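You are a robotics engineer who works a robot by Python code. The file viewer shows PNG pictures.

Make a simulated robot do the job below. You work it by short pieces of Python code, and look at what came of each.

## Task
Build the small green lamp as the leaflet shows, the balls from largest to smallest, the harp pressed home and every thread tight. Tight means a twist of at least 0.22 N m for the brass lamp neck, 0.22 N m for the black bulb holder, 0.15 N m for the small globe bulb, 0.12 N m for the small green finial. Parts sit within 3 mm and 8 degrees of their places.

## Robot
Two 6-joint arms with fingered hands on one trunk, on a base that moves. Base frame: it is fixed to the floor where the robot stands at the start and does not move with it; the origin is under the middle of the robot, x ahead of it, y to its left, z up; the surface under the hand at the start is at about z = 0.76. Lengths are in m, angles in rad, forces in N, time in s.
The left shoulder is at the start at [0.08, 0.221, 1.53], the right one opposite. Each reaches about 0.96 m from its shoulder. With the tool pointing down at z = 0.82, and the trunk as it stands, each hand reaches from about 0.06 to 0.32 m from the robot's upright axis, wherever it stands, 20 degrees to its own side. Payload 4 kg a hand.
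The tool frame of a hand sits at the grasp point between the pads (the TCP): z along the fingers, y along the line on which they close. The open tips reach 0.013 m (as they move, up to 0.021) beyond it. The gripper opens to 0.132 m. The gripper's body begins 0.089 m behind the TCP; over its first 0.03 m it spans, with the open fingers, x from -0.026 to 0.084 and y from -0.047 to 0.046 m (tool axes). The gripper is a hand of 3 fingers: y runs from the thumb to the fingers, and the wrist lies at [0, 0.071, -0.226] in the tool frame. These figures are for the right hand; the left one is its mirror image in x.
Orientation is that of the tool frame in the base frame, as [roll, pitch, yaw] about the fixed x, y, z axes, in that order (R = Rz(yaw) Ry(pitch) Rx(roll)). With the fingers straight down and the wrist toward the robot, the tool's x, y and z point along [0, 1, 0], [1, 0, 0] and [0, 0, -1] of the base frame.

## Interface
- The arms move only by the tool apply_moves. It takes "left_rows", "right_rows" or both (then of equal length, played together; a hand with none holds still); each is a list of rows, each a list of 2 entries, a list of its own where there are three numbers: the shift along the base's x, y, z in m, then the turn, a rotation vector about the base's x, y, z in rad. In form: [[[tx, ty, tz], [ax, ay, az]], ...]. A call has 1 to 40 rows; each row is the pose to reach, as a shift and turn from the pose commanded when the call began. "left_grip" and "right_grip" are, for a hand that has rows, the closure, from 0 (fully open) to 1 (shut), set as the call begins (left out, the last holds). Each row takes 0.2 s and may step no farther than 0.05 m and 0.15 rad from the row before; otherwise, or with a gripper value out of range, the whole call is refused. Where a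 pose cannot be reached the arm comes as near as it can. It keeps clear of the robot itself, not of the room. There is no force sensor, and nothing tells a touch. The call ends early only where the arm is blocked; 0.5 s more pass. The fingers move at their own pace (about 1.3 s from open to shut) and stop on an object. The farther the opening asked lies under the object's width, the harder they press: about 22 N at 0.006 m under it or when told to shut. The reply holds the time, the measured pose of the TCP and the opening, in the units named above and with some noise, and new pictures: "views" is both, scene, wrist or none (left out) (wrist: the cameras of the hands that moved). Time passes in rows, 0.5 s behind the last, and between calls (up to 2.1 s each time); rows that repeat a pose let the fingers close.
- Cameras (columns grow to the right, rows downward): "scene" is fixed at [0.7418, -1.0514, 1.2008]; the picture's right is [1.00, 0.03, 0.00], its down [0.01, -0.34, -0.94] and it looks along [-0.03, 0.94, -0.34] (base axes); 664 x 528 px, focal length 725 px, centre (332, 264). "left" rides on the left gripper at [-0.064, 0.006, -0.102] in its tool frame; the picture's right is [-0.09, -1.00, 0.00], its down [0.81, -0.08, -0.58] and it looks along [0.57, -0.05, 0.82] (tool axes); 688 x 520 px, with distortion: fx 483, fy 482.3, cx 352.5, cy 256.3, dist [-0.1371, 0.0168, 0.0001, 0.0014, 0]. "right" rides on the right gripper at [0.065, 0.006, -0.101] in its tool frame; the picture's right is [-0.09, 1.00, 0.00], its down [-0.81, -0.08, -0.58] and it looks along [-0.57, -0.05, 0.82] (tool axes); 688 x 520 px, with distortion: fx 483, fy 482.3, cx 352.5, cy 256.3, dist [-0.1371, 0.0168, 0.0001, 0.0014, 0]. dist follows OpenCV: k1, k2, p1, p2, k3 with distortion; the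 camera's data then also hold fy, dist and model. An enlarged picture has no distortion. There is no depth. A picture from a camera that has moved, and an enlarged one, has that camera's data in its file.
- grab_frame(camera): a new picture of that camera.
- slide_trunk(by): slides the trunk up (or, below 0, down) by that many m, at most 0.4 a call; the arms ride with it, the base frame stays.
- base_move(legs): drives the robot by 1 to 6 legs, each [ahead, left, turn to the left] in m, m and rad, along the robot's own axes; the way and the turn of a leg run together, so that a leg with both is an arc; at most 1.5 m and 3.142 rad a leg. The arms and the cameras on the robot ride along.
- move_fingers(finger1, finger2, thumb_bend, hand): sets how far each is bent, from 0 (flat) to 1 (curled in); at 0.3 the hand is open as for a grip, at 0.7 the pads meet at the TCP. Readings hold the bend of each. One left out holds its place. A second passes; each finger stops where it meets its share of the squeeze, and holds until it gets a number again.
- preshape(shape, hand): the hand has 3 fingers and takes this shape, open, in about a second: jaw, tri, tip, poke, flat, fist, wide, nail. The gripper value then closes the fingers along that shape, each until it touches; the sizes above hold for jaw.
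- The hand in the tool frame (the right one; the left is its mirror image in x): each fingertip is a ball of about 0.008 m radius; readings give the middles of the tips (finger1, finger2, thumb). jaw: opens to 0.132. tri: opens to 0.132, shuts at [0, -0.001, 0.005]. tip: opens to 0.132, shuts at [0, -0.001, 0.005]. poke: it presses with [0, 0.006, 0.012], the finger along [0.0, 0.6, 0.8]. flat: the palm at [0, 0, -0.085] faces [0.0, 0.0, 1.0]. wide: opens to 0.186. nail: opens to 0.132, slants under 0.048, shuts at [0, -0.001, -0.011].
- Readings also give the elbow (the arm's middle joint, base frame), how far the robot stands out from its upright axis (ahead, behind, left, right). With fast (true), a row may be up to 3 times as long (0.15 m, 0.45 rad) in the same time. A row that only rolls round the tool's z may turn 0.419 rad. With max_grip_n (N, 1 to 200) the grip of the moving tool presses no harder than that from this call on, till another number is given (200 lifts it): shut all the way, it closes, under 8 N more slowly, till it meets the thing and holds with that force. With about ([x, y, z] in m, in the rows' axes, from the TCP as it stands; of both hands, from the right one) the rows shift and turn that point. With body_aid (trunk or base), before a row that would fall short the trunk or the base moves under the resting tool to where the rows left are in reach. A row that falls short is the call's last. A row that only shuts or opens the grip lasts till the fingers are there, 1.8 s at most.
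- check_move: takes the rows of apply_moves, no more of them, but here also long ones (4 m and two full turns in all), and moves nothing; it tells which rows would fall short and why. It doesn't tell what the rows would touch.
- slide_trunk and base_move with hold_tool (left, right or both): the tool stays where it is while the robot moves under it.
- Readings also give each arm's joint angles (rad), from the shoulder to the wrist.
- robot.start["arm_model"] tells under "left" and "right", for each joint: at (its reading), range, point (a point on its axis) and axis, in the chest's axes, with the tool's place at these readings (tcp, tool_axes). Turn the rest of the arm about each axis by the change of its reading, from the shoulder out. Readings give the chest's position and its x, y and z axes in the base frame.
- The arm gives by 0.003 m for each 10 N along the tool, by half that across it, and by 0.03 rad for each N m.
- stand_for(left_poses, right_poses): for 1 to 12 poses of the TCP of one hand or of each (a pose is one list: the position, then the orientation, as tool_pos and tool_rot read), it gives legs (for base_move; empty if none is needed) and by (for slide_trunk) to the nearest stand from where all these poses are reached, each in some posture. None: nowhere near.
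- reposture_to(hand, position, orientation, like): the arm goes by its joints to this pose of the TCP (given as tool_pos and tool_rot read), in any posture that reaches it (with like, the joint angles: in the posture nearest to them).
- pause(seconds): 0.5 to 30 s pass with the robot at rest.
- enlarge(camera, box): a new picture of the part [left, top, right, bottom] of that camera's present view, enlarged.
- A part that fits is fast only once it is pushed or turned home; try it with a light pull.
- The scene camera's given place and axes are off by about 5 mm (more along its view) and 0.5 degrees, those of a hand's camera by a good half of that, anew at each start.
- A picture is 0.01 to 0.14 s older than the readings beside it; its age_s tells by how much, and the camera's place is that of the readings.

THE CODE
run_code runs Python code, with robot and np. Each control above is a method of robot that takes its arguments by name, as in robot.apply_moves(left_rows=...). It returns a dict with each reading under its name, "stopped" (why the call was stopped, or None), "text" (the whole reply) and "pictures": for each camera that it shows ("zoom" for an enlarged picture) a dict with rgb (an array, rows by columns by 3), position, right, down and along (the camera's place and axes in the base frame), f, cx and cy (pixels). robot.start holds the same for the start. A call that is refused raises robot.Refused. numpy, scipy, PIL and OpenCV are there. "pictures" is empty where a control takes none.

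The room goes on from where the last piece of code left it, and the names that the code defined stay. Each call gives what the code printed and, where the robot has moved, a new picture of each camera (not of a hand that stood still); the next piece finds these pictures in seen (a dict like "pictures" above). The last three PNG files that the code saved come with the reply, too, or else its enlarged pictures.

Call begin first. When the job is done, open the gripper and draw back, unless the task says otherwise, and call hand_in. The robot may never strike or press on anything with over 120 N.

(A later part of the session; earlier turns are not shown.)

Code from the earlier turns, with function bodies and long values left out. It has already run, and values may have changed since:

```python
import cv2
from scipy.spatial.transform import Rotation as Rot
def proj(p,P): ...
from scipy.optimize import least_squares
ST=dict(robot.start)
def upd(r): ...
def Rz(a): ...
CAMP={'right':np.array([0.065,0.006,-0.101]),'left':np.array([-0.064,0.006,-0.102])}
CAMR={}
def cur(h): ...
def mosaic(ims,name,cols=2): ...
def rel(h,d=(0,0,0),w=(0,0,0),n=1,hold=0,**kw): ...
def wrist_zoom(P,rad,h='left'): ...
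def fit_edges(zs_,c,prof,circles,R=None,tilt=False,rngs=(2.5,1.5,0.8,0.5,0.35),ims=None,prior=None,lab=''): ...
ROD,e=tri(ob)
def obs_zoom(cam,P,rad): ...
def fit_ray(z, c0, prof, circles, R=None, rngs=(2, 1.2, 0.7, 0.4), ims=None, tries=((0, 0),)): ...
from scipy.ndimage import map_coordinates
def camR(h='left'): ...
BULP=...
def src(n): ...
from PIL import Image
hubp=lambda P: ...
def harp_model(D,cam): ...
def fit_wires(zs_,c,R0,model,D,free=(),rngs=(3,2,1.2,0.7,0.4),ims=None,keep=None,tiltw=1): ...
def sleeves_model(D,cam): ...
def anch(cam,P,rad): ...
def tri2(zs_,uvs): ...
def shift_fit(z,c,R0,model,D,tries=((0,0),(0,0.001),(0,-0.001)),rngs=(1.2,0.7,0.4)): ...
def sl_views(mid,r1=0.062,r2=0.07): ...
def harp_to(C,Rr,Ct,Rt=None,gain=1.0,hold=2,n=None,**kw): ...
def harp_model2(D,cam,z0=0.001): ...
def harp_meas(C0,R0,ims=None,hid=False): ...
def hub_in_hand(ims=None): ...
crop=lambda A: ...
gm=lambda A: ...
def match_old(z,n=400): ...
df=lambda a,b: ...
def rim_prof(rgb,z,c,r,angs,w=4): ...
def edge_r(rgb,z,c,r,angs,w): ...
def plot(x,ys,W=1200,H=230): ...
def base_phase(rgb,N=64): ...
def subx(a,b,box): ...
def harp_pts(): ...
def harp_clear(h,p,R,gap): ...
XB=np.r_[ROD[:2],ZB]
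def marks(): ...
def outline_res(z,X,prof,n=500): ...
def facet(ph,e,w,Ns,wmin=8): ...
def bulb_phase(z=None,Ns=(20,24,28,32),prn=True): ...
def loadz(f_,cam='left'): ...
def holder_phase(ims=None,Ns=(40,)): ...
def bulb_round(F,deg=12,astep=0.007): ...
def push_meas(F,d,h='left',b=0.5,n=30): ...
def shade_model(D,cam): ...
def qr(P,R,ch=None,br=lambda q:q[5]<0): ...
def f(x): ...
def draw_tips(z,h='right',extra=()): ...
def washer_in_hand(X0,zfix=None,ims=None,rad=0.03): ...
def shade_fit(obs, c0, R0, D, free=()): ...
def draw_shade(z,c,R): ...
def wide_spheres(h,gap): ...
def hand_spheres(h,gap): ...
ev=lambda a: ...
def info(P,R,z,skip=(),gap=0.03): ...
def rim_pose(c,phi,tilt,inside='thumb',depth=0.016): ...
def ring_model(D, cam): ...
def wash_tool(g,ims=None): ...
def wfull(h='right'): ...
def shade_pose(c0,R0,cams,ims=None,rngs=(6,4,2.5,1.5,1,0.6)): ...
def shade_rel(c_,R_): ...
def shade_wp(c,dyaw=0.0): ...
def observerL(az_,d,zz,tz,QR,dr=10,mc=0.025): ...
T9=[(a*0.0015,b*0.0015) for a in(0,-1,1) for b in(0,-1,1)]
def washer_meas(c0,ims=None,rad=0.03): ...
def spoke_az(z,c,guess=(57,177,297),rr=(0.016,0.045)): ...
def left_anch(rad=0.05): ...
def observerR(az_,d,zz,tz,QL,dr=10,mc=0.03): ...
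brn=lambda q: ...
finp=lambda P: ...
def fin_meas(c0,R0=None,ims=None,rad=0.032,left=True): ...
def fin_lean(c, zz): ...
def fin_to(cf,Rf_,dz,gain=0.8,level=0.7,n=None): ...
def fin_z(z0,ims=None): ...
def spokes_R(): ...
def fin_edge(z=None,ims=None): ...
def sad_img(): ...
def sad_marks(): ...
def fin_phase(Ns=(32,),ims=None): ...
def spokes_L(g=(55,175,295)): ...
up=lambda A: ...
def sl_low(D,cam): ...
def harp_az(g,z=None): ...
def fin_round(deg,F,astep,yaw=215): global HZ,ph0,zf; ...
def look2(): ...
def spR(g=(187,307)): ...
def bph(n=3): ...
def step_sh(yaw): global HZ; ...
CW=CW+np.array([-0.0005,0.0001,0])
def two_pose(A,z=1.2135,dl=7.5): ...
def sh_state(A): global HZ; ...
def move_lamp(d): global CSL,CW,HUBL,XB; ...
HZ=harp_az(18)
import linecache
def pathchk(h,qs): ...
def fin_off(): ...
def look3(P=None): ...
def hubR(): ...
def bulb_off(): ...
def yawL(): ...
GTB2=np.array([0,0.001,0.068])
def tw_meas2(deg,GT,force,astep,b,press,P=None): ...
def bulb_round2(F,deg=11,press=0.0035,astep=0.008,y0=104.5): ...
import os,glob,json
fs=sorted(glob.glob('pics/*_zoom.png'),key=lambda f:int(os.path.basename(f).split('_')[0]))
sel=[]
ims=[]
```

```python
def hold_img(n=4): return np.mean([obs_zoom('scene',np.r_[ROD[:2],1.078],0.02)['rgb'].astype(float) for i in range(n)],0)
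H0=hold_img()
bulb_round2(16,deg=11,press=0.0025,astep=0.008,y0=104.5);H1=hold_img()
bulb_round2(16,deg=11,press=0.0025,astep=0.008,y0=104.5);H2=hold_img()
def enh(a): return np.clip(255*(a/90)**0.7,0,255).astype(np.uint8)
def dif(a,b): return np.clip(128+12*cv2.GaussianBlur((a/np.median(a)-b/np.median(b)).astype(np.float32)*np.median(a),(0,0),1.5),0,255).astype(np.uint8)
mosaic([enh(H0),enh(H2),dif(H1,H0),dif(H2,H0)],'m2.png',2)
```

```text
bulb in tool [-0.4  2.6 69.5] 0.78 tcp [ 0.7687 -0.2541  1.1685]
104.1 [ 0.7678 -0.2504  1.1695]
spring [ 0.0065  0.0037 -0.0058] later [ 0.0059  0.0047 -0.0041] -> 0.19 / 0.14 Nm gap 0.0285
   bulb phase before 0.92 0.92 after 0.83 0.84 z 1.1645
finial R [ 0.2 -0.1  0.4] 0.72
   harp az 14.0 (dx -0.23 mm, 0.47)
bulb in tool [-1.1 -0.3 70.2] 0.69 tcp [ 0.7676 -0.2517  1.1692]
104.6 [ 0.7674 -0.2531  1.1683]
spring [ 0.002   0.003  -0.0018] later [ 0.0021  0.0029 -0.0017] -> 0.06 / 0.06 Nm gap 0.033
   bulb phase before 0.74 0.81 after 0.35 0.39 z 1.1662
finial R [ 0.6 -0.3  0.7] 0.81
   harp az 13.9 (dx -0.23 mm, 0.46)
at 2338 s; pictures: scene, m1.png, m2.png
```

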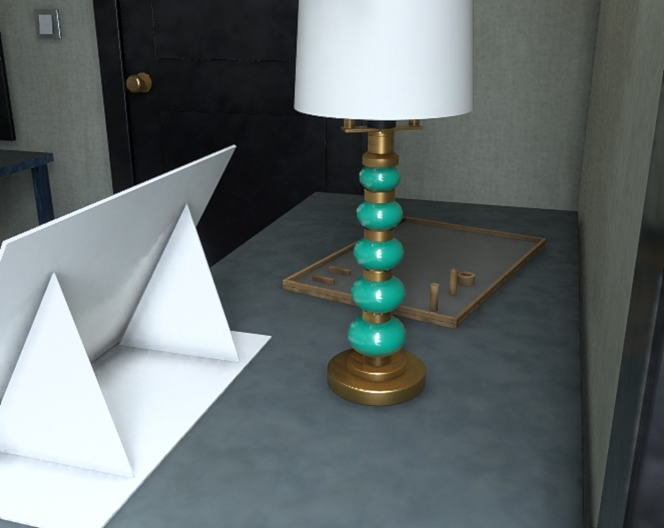

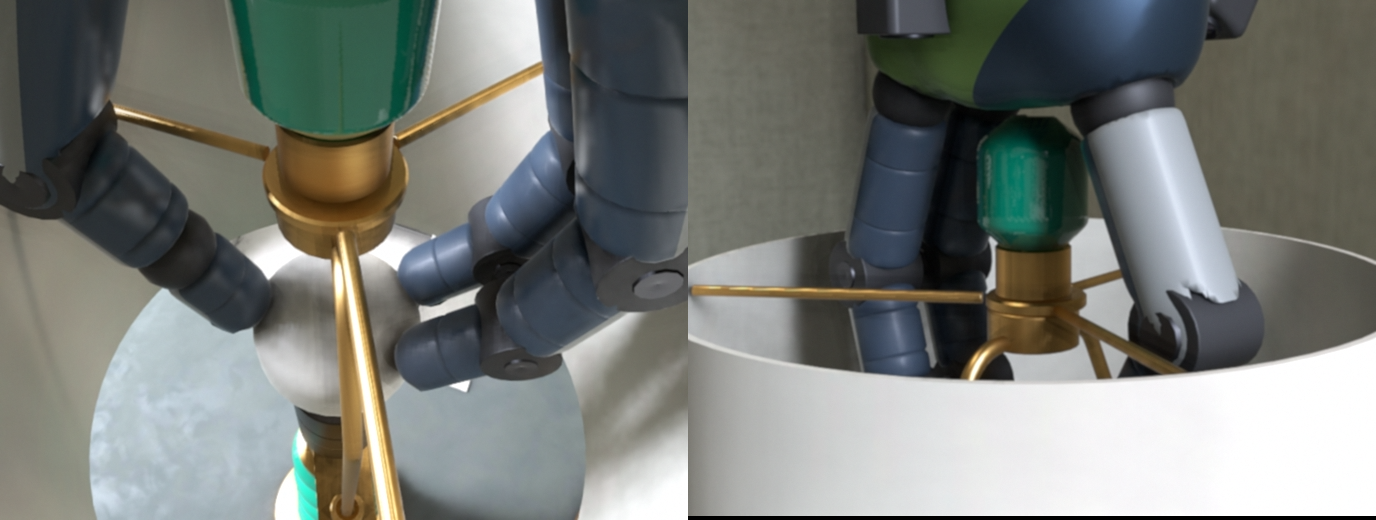

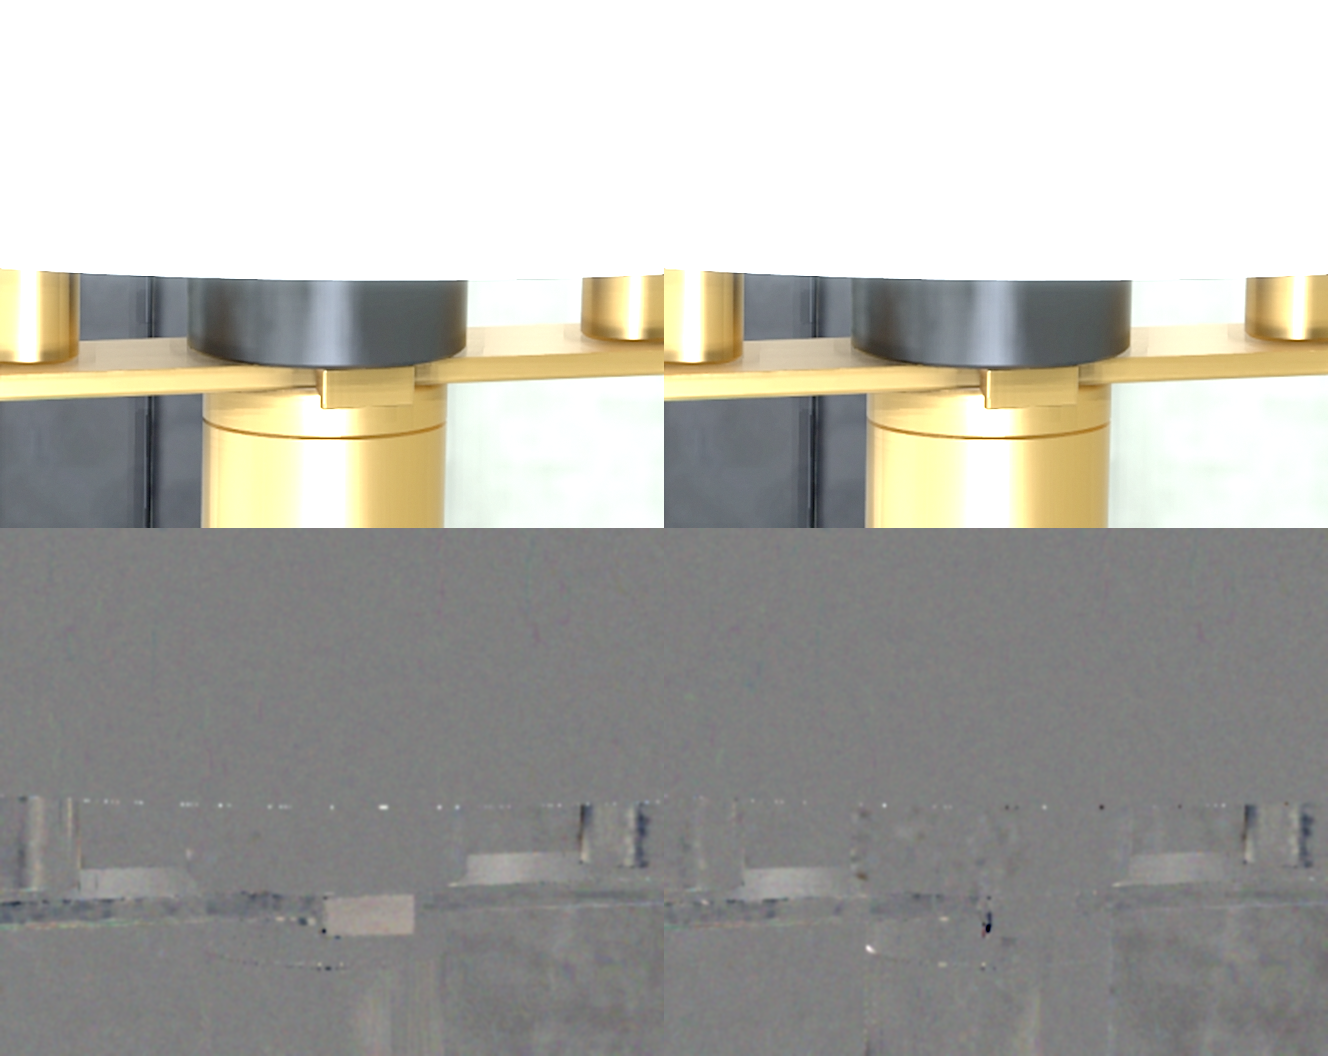

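```python
L_=[np.array(Image.open('pics/%d_zoom.png'%i).convert('RGB')).astype(float) for i in (4561,4612,4640,4668,4698,4725)]
def nrm(a): 
    a=a[205:280,222:445];return a/np.median(a[10:50,20:200])*45
ims=[]
for i in range(5):
    d=cv2.GaussianBlur((nrm(L_[i+1])-nrm(L_[i])).mean(2).astype(np.float32),(0,0),1.2);print(i,d[10:55,15:205].std().round(2));ims.append(cv2.resize(np.clip(128+25*d,0,255).astype(np.uint8),None,fx=3,fy=3)[...,None].repeat(3,2))
d=cv2.GaussianBlur((nrm(L_[5])-nrm(L_[1])).mean(2).astype(np.float32),(0,0),1.2);print(d[10:55,15:205].std().round(2));ims.append(cv2.resize(np.clip(128+25*d,0,255).astype(np.uint8),None,fx=3,fy=3)[...,None].repeat(3,2))
mosaic(ims,'m1.png',2)
t=''.join(sum([linecache.getlines('code%d'%i) for i in range(1,380)],[]))
i=t.find('def holder_phase');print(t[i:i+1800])
```

```text
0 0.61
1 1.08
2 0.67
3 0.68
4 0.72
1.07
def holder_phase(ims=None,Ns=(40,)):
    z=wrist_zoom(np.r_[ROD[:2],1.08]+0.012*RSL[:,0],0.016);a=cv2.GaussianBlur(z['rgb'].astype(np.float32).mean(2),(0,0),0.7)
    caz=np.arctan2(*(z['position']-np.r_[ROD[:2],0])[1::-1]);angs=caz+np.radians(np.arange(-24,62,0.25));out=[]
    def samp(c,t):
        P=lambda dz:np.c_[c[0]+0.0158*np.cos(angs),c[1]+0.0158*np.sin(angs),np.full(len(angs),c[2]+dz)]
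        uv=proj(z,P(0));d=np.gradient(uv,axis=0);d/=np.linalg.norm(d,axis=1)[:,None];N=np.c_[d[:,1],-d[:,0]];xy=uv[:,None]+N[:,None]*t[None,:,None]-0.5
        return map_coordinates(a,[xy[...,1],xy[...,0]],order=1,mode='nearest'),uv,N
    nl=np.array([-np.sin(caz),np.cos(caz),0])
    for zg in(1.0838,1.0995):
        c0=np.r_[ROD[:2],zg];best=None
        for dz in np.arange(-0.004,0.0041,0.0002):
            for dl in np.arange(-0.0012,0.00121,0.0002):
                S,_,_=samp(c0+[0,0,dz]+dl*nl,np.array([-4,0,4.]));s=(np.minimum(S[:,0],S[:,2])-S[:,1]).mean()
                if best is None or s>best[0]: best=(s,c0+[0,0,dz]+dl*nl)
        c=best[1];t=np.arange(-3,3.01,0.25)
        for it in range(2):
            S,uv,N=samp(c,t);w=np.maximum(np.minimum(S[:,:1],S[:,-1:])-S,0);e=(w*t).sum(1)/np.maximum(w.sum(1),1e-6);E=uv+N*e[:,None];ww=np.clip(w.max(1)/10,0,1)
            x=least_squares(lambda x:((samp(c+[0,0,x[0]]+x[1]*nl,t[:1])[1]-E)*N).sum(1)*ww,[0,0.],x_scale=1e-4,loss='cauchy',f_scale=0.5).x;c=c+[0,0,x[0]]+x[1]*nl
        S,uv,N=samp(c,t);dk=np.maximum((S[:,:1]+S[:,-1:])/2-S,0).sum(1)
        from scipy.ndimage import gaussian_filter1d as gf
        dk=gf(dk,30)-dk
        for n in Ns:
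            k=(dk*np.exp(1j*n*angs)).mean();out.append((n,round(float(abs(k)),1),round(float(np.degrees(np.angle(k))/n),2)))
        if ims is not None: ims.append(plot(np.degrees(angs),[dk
at 2338 s; pictures: m1.png
```

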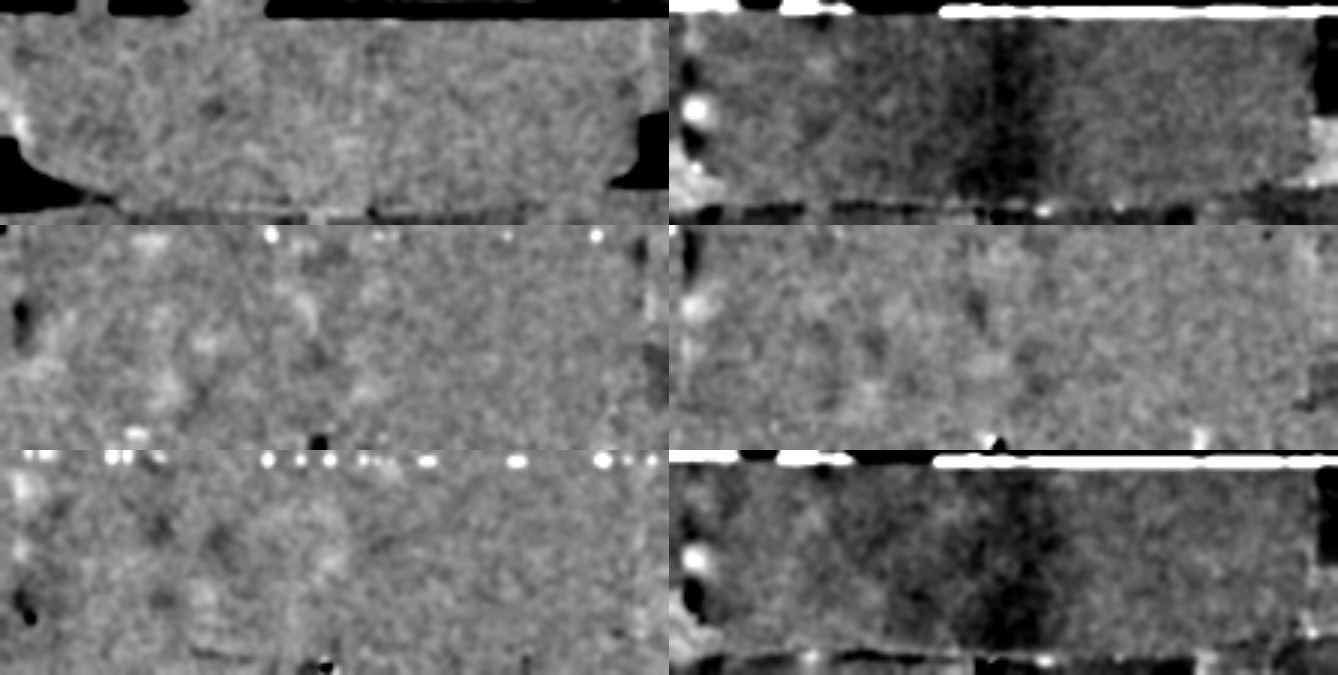

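```python
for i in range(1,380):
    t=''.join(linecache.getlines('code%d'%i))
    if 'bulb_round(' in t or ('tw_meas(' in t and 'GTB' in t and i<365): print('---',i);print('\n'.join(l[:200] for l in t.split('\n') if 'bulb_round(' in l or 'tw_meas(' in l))
XBo=np.array([0.7593,-0.2585,1.099]);cand=[]
for f_n in fs:
    j=json.load(open(f_n[:-4]+'.json'));P=np.array(j['position'])
    if abs(P[2]-1.257)<0.008 and abs(np.hypot(*(P-XBo)[:2])-0.064)<0.008:
        zz={k:(np.array(v) if isinstance(v,list) else v) for k,v in j.items()};uv=proj(zz,(XBo+[0,0,0.055])[None])[0]
        if np.linalg.norm(uv-[344,258])<60: cand.append((f_n,round(j['f']),round(float(np.degrees(np.arctan2(*(P-XBo)[1::-1]))),1)))
print(len(cand));print(cand[-50:])
```

```text
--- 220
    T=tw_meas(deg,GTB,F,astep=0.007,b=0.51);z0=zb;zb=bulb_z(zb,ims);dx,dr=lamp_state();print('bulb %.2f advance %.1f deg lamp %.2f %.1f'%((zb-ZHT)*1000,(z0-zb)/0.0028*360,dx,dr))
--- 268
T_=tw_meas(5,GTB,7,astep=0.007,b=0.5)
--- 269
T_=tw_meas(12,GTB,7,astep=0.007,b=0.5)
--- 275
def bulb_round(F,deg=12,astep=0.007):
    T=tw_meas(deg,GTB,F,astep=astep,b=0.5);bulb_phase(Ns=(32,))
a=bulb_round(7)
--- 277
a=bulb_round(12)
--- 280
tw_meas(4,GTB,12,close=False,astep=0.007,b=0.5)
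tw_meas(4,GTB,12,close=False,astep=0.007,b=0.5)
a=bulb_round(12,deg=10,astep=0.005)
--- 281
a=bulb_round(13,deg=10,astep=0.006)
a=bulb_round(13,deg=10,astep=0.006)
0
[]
at 2338 s; pictures: none, as the robot has not moved
```

```python
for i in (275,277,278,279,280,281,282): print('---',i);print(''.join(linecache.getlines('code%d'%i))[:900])
print(len(fs),fs[0],fs[-1])
cand=[]
for f_n in fs:
    j=json.load(open(f_n[:-4]+'.json'));P=np.array(j['position'])
    if 1.24<P[2]<1.285 and abs(np.hypot(*(P-XBo)[:2])-0.064)<0.012:
        zz={k:(np.array(v) if isinstance(v,list) else v) for k,v in j.items()};uv=proj(zz,(XBo+[0,0,0.055])[None])[0]
        cand.append((f_n[5:-9],round(j['f']),round(P[2],3),round(float(np.degrees(np.arctan2(*(P-XBo)[1::-1])))),uv.round().tolist()))
print(len(cand));print(cand[-60:])
```

```text
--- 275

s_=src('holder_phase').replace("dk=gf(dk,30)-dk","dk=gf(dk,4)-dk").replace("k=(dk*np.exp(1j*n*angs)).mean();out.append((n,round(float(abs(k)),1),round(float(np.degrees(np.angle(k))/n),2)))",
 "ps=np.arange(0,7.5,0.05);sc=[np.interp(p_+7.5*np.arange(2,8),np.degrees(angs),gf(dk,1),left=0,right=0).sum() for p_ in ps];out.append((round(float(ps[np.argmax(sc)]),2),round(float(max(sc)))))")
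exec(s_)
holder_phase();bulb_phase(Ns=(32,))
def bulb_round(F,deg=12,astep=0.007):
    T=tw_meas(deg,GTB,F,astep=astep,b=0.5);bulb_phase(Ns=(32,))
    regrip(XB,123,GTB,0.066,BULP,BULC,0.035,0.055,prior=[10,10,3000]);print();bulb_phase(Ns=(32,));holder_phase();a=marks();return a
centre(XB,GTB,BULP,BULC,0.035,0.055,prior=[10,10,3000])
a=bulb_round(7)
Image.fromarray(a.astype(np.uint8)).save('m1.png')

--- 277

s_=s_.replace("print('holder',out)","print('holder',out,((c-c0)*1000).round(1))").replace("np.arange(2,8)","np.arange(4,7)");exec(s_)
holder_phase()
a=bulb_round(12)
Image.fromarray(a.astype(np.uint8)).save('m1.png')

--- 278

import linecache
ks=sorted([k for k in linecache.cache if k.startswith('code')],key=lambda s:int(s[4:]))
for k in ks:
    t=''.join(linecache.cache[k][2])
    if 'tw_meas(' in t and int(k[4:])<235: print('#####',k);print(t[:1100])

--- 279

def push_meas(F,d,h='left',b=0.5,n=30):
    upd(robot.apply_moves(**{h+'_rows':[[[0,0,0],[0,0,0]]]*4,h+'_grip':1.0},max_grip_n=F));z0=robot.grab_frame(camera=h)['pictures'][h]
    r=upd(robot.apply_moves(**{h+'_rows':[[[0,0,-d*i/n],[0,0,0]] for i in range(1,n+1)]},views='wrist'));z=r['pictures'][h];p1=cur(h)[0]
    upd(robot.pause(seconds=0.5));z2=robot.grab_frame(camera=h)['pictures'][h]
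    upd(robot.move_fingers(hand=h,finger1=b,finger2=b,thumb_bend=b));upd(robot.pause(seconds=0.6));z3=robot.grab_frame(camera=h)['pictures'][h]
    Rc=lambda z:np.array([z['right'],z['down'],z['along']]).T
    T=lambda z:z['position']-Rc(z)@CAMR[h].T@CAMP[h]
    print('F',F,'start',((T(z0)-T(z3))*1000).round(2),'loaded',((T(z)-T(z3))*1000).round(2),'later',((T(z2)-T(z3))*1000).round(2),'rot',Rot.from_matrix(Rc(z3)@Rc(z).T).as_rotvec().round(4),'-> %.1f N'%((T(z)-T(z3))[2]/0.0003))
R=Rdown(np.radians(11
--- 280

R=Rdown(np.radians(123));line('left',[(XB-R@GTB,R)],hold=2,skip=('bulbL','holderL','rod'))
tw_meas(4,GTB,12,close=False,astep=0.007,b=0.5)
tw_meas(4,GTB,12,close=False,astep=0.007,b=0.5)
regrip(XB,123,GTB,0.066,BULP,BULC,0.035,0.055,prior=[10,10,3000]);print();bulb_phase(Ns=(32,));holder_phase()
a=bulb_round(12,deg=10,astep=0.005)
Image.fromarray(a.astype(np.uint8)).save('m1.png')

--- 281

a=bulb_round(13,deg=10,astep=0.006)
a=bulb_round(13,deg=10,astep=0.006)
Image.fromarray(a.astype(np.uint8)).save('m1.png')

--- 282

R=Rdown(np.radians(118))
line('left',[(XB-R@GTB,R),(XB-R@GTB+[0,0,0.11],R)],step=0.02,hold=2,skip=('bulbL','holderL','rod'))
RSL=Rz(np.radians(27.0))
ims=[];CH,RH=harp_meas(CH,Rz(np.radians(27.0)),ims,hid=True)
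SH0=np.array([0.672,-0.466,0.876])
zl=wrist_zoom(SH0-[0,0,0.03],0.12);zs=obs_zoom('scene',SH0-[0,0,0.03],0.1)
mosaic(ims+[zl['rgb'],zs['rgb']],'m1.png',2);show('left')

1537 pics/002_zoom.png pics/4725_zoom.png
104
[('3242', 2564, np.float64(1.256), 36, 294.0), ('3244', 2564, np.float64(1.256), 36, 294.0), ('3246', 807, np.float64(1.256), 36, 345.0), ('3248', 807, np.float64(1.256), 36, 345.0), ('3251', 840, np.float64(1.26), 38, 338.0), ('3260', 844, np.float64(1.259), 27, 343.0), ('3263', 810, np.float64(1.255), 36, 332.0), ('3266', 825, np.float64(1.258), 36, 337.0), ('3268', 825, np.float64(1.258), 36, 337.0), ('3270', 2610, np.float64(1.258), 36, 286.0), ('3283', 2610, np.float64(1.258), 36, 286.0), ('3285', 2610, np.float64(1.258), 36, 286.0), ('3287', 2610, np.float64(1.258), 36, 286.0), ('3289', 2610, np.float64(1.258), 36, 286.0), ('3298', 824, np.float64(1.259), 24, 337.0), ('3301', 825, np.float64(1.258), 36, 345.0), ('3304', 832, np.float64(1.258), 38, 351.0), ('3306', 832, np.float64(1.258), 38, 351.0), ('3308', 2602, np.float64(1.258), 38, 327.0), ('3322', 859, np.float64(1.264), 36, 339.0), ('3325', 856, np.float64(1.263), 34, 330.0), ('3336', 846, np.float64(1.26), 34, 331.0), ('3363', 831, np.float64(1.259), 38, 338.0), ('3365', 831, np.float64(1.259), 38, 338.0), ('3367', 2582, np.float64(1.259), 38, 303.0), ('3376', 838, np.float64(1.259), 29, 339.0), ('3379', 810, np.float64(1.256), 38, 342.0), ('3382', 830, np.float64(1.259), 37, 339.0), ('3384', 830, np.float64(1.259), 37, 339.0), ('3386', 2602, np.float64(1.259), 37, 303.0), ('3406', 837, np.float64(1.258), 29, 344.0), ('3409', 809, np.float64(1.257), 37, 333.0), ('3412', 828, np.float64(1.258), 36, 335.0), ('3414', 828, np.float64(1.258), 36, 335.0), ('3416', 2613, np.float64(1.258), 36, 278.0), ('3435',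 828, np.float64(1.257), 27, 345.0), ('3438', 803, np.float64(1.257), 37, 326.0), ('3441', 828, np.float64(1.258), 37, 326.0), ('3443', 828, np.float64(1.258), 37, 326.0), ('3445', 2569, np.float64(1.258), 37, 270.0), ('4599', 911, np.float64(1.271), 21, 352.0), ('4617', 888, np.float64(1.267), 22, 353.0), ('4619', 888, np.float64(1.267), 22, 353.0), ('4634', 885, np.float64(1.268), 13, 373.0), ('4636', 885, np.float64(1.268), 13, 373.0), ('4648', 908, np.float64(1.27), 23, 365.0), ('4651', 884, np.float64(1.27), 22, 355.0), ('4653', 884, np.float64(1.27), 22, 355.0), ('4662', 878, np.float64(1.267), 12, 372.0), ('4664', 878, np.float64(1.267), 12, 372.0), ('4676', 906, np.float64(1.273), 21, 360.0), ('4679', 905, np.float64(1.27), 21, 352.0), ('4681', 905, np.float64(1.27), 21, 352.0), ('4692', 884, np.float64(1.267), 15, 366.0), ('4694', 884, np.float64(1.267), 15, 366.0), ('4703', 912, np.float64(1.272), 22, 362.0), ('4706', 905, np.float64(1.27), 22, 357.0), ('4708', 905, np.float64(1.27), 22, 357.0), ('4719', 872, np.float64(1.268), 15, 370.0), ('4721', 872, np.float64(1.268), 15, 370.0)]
at 2338 s; pictures: none, as the robot has not moved
```

```python
for c in cand[-60:]:
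    if c[1]<1000 and int(c[0])<4000:
        z=loadz('pics/%s_zoom.png'%c[0])
        try:
            x,g=fit_ray(z,XBo,BULP,[],tries=T9);X,_,inl=fit_edges(z,x,BULP,[],prior=[10,10,300]);ph,e,w,L=outline_res(z,X,BULP);o,f=facet(ph,e,w,(32,));print(c[0],c[3],inl,o)
        except Exception as ex: print(c[0],ex)
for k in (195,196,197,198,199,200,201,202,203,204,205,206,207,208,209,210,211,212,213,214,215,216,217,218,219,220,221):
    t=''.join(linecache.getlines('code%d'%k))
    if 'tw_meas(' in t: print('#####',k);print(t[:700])
```

```text
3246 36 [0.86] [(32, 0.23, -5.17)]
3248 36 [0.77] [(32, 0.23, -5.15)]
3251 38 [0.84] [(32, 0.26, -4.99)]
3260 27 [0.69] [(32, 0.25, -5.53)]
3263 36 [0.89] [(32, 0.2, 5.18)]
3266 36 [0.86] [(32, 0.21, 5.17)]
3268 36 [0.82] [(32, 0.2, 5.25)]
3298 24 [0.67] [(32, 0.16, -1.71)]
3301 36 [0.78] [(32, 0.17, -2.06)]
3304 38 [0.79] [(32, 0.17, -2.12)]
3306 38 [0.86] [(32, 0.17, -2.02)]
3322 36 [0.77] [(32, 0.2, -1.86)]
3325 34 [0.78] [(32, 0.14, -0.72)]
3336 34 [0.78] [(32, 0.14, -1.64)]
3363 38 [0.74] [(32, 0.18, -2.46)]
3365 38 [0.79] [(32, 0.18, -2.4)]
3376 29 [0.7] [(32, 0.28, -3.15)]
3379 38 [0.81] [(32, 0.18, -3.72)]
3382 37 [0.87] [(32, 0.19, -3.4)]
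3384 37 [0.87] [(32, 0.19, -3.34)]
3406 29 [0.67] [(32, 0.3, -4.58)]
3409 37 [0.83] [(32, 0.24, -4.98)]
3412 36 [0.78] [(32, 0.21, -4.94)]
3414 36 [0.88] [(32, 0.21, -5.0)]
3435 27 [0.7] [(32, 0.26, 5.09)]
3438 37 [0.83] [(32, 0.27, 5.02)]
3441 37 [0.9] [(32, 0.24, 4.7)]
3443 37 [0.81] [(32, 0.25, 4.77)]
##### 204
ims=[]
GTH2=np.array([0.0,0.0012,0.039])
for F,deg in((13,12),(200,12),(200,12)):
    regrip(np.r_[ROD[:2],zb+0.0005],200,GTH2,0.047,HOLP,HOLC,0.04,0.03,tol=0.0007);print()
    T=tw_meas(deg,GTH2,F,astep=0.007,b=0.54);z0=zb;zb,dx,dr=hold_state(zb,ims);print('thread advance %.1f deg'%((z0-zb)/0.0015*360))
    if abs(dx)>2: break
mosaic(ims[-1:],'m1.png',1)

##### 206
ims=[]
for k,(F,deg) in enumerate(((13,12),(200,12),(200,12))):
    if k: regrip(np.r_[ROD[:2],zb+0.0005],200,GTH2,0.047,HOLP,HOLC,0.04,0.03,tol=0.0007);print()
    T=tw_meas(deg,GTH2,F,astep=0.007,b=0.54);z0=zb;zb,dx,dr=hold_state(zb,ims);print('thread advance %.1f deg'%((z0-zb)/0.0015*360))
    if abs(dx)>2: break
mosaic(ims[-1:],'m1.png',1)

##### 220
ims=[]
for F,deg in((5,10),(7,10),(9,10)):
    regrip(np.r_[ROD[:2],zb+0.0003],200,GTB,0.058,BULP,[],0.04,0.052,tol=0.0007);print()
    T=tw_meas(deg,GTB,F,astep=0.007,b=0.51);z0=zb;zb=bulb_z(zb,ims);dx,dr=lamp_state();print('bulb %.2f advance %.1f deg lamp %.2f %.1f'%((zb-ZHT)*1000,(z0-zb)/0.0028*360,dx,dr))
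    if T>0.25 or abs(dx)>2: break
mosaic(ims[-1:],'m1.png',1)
at 2338 s; pictures: none, as the robot has not moved
```

```python
rel('left',[0,0,0.0045],n=1,hold=1)
p,R=cur('left');rel('left',w=[0,0,np.radians(104.5-yawL())],n=3,hold=1,about=(R@GTB2).tolist())
RSL=Rz(np.radians(13.9))
z=wrist_zoom(np.r_[ROD[:2],1.08]+0.012*RSL[:,0],0.016)
zo=loadz('pics/3445_zoom.png')
def en2(a): return np.clip(255*(a/160.)**0.7,0,255).astype(np.uint8)[::-1,::-1]
mosaic([en2(zo['rgb']),en2(z['rgb'])],'m1.png',2)
holder_phase()
```

```text
holder [(4.35, 3), (3.35, 5)] [-0.4  1.   3.7]
at 2339 s; pictures: scene, left, m1.png
```

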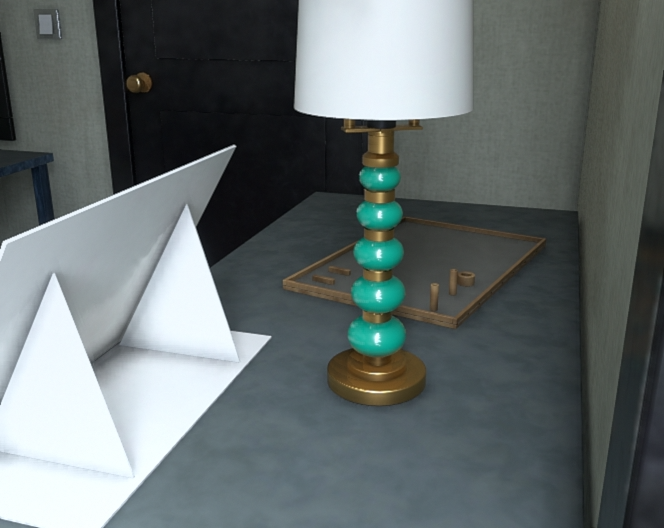

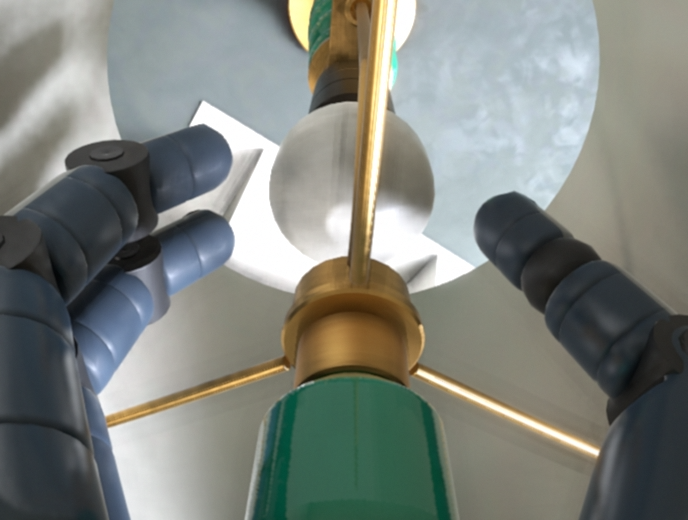

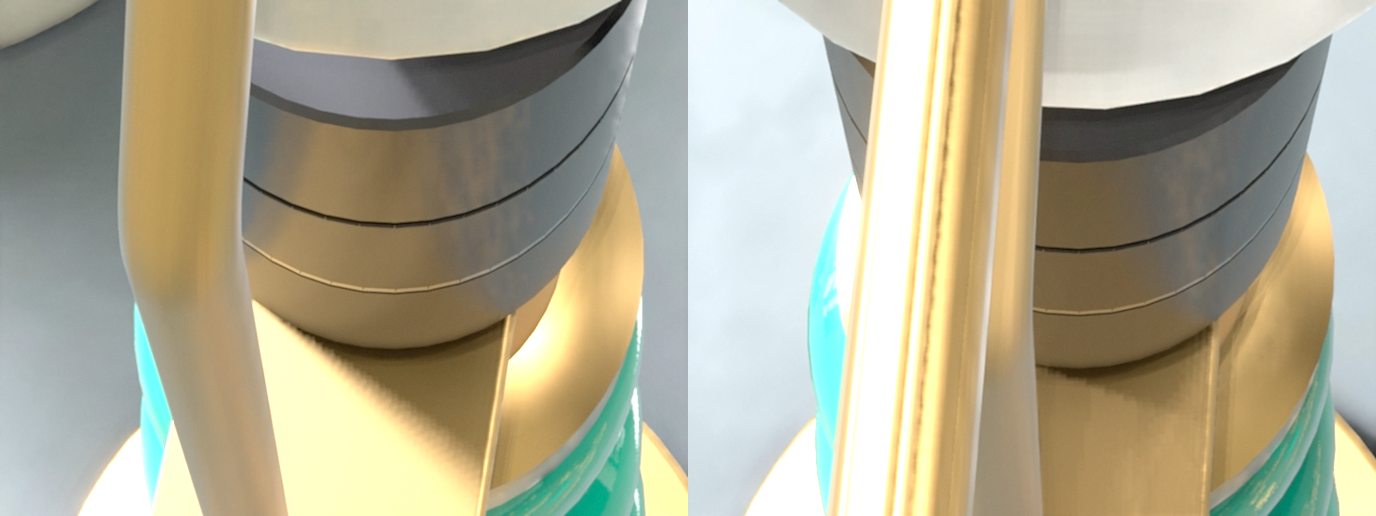

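```python
from scipy.ndimage import gaussian_filter1d as gf1
def hticks(z,axis,hz):
    a=cv2.GaussianBlur(z['rgb'].astype(np.float32).mean(2),(0,0),0.6)
    caz=np.arctan2(*(z['position']-np.r_[axis[:2],0])[1::-1]);angs=caz+np.radians(np.arange(-8,75,0.2));nl=np.array([-np.sin(caz),np.cos(caz),0]);out=[];ims=[]
    def samp(c,t):
        uv=proj(z,np.c_[c[0]+0.0158*np.cos(angs),c[1]+0.0158*np.sin(angs),np.full(len(angs),c[2])]);d=np.gradient(uv,axis=0);d/=np.linalg.norm(d,axis=1)[:,None];N=np.c_[d[:,1],-d[:,0]];xy=uv[:,None]+N[:,None]*t[None,:,None]-0.5
        return map_coordinates(a,[xy[...,1],xy[...,0]],order=1,mode='nearest'),uv,N
    c0=np.r_[axis[:2],1.0995];best=None
    for dz in np.arange(-0.006,0.0061,0.0001):
        for dl in np.arange(-0.002,0.00201,0.0001):
            S,_,_=samp(c0+[0,0,dz]+dl*nl,np.array([-4,0,4.]));s=(np.minimum(S[:,0],S[:,2])-S[:,1]).mean()
            if best is None or s>best[0]: best=(s,c0+[0,0,dz]+dl*nl)
    c=best[1];t=np.arange(-3,3.01,0.25)
    for it in range(3):
        S,uv,N=samp(c,t);w=np.maximum(np.minimum(S[:,:1],S[:,-1:])-S,0);e=(w*t).sum(1)/np.maximum(w.sum(1),1e-6);E=uv+N*e[:,None];ww=np.clip(w.max(1)/10,0,1)
        x=least_squares(lambda x:((samp(c+[0,0,x[0]]+x[1]*nl,t[:1])[1]-E)*N).sum(1)*ww,[0,0.],x_scale=1e-4,loss='cauchy',f_scale=0.5).x;c=c+[0,0,x[0]]+x[1]*nl
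    S,uv,N=samp(c,t);dk=np.maximum((S[:,:1]+S[:,-1:])/2-S,0).sum(1);dk=gf1(dk,5)-gf1(dk,1);A=np.degrees(angs)-hz
    ps=np.arange(0,7.5,0.05);sc_=[np.interp(p_+7.5*np.arange(0,7),A,dk,left=0,right=0).sum() for p_ in ps]
    print('ticks vs harp %.2f (score %.0f)'%(ps[np.argmax(sc_)],max(sc_)),((c-c0)*1000).round(1),round(best[0],1))
    return plot(A,[dk],W=688,H=250)
ims=[]
for n in (3270,3308,3367,3386,3416,3445): ims.append(hticks(loadz('pics/%d_zoom.png'%n),XBo,27.3))
ims.append(hticks(z,ROD,13.9));ims.append(hticks(wrist_zoom(np.r_[ROD[:2],1.08]+0.012*RSL[:,0],0.016),ROD,13.9))
mosaic(ims,'m1.png',2)
```

```text
ticks vs harp 2.35 (score 63) [-0.3  0.4 -4.7] 22.5
ticks vs harp 0.85 (score 113) [-0.6  0.7 -2.8] 25.3
ticks vs harp 0.75 (score 88) [-0.2  0.3 -3.5] 23.3
ticks vs harp 6.90 (score 107) [-0.2  0.2 -3.4] 24.1
ticks vs harp 5.50 (score 85) [ 0.2 -0.2 -5.8] 24.1
ticks vs harp 4.05 (score 104) [-0.1  0.1 -4.3] 23.6
ticks vs harp 5.70 (score 75) [-0.8  2.  -4. ] 19.9
ticks vs harp 5.70 (score 67) [-0.8  2.  -4. ] 19.7
at 2339 s; pictures: m1.png
```

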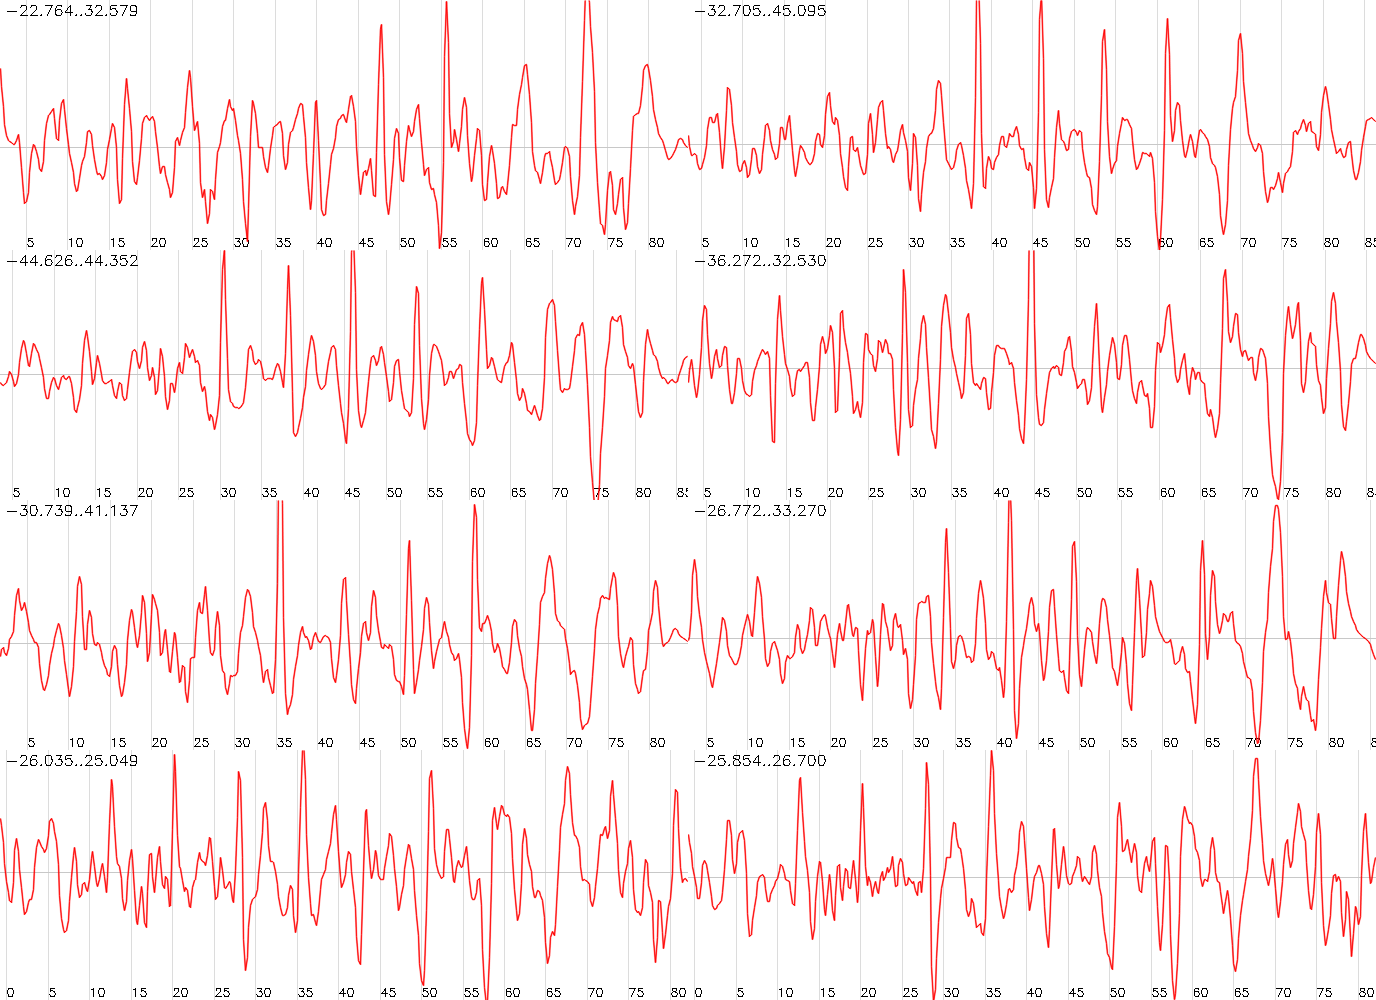

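```python
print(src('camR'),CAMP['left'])
def tcp_pic(h='left'):
    z=robot.grab_frame(camera=h)['pictures'][h];Rc=np.array([z['right'],z['down'],z['along']]).T;Rt=Rc@CAMR[h].T;return z['position']-Rt@CAMP[h],Rt
print([tcp_pic()[0] for i in range(3)],cur('left')[0])
def bulb_off2():
    p,R=cur('left');z=wrist_zoom(XB+[0,0,0.055],0.035);x,g=fit_ray(z,XB,BULP,[],tries=T9);X,_,inl=fit_edges(z,x,BULP,[],prior=[10,10,10]);e=R.T@(X-p);return e,inl
print([ (np.round(bulb_off2()[0]*1000,1)) for i in range(3)])
```

```text
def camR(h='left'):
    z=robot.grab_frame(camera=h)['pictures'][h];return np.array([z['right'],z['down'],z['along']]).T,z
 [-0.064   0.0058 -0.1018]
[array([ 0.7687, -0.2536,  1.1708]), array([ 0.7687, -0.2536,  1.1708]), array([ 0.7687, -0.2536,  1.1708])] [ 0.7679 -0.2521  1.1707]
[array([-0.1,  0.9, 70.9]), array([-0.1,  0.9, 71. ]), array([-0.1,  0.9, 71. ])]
at 2339 s; pictures: 4817_zoom.png, 4819_zoom.png, 4821_zoom.png
```

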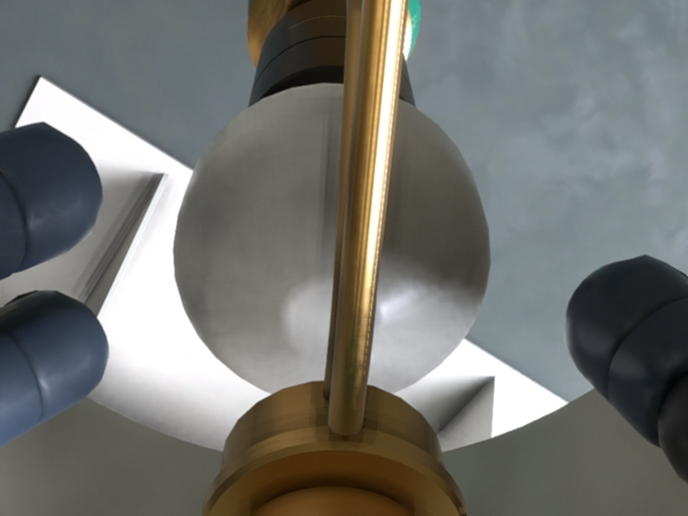

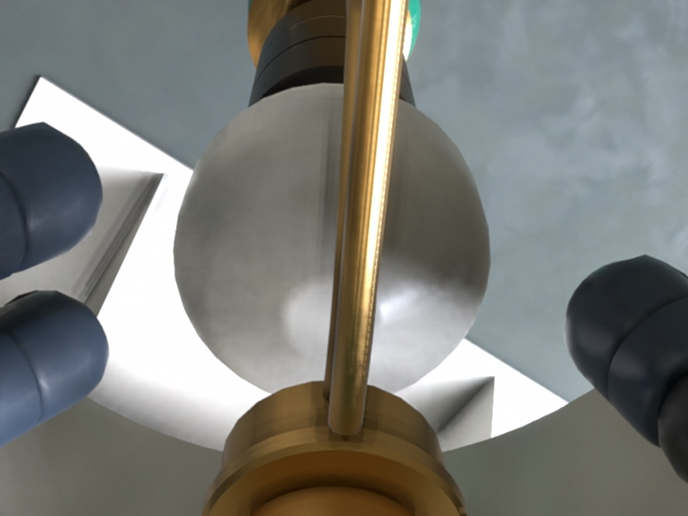

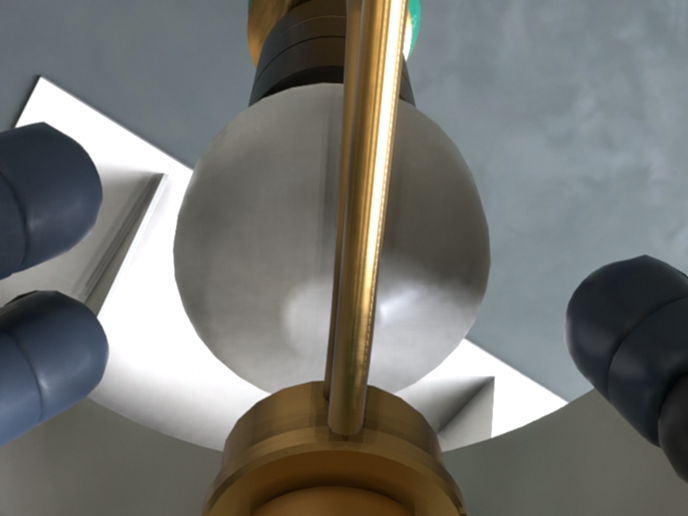

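```python
def tcp_of(n):
    j=json.load(open('pics/%d_zoom.png'.replace('.png','.json')%n));Rc=np.array([j['right'],j['down'],j['along']]).T;Rt=Rc@CAMR['left'].T;return np.array(j['position'])-Rt@CAMP['left'],Rt
for n in (4617,4634,4651,4662,4679,4692,4706,4719,4821):
    p,Rt=tcp_of(n);print(n,p,(Rt.T@(XB-p)*1000).round(1),Rt[:,2])
```

```text
4617 [ 0.7677 -0.2529  1.1655] [ 0.5  0.1 66.5] [ 0.0014 -0.0031 -1.    ]
4634 [ 0.7676 -0.2514  1.166 ] [ 0.4 -1.6 67. ] [ 0.0002 -0.0018 -1.    ]
4651 [ 0.768  -0.2523  1.1677] [ 1.2 -0.7 68.7] [ 0.005   0.0025 -1.    ]
4662 [ 0.7678 -0.2529  1.1654] [ 0.6  0.1 66.4] [ 0.0013 -0.0039 -1.    ]
4679 [ 0.7699 -0.2526  1.1677] [ 3.   0.2 68.7] [ 0.0058 -0.     -1.    ]
4692 [ 0.7694 -0.2521  1.1646] [ 2.5 -0.6 65.6] [ 0.0049 -0.0017 -1.    ]
4706 [ 0.7678 -0.2528  1.1683] [ 0.7 -0.2 69.3] [ 0.0023  0.0013 -1.    ]
4719 [ 0.7668 -0.2533  1.1657] [-0.3  0.3 66.7] [ 0.0039 -0.0017 -1.    ]
4821 [ 0.7687 -0.2536  1.1708] [ 1.1  0.7 71.8] [-0.002   0.0023 -1.0001]
at 2339 s; pictures: none, as the robot has not moved
```

```python
def hph():
    return hticks(wrist_zoom(np.r_[ROD[:2],1.08]+0.012*RSL[:,0],0.016),ROD,13.9)
def bulb_round3(F,deg=11,pre=0.004,astep=0.008,y0=104,first=False):
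    if not first:
        rel('left',[0,0,0.005+pre],n=2,hold=1)
        p,R=cur('left');rel('left',w=[0,0,np.radians(y0-yawL())],n=3,hold=1,about=(R@GTB2).tolist())
    for k in range(2):
        e,inl=bulb_off2();p,R=tcp_pic();d=R@np.r_[e[0],e[1]-0.0008,0]
        if np.linalg.norm(d)<0.0006: break
        rel('left',d*0.8,n=1,hold=1)
    a=bulb_phase(Ns=(32,),prn=False)[0][2];hph();print('   bulb phase',a,(e*1000).round(1))
    p,R=tcp_pic();rel('left',[0,0,1.1655-pre-p[2]],n=5,hold=1);print('   pressed',tcp_pic()[0],(bulb_off2()[0]*1000).round(1))
    T=tw_meas2(deg,GTB2,F,astep,0.52,0.0)
    b=bulb_phase(Ns=(32,),prn=False)[0][2];print('   bulb phase after',b,'turned %.1f'%((a-b+0.35+1)%11.25-1),tcp_pic()[0]);hubR();harp_az(HZ);return T
bulb_round3(17,first=True)
```

```text
ticks vs harp 5.70 (score 62) [-0.8  2.  -4. ] 19.2
   bulb phase 0.34 [-0.1  0.9 71. ]
   pressed [ 0.7702 -0.2513  1.1619] [ 0.3  1.1 63.3]
spring [ 0.0053 -0.0009 -0.016 ] later [ 0.0049 -0.0012 -0.0138] -> 0.53 / 0.46 Nm gap 0.0339
   bulb phase after -1.83 turned 2.5 [ 0.7686 -0.2524  1.1628]
finial R [-0.2 -0.6 -3.2] 0.71
   harp az 13.6 (dx -0.31 mm, 0.47)
at 2349 s; pictures: scene, left, m1.png
```

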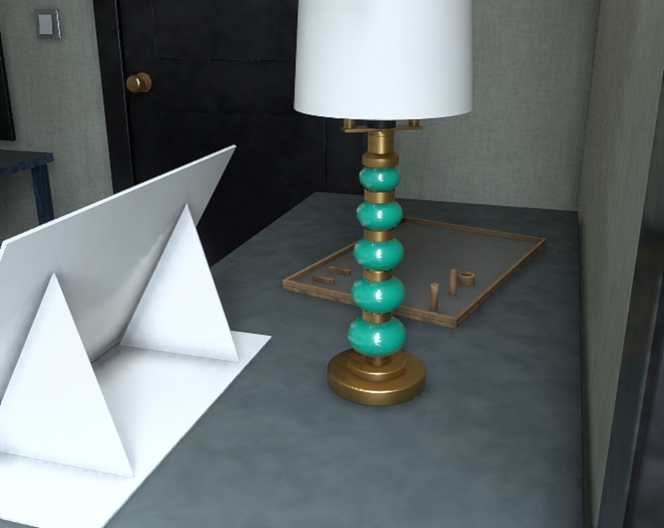

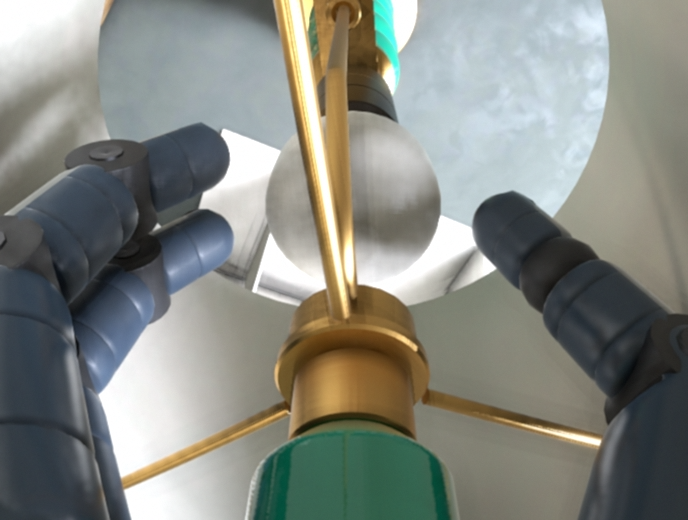

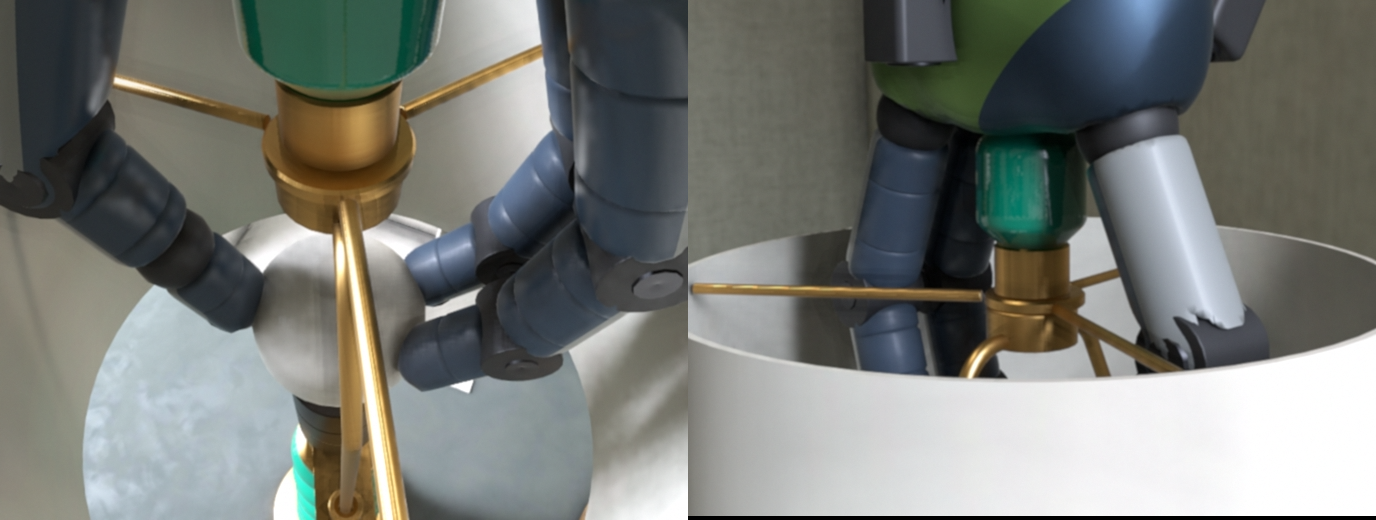

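```python
bulb_round3(17)
rel('left',[0,0,0.009],n=2,hold=1)
p,R=cur('left');rel('left',w=[0,0,np.radians(104-yawL())],n=3,hold=1,about=(R@GTB2).tolist())
hph();print(bulb_phase(Ns=(32,),prn=False));hubR()
```

```text
ticks vs harp 3.15 (score 89) [-0.4  1.  -3.3] 21.2
   bulb phase -2.43 [ 0.   0.7 71.9]
   pressed [ 0.7678 -0.252   1.1623] [ 0.3  0.8 63. ]
spring [ 0.0028  0.0038 -0.0121] later [ 0.0025  0.0036 -0.0111] -> 0.40 / 0.37 Nm gap 0.0344
   bulb phase after -4.15 turned 2.1 [ 0.7695 -0.2523  1.1616]
finial R [-0.4  0.2 -0.8] 0.6
   harp az 13.7 (dx -0.23 mm, 0.46)
ticks vs harp 0.65 (score 99) [-0.4  1.2 -5.7] 22.5
[(32, 0.2, -4.91)]
finial R [-0.4  0.1 -0.8] 0.78
at 2365 s; pictures: scene, left, m1.png
```

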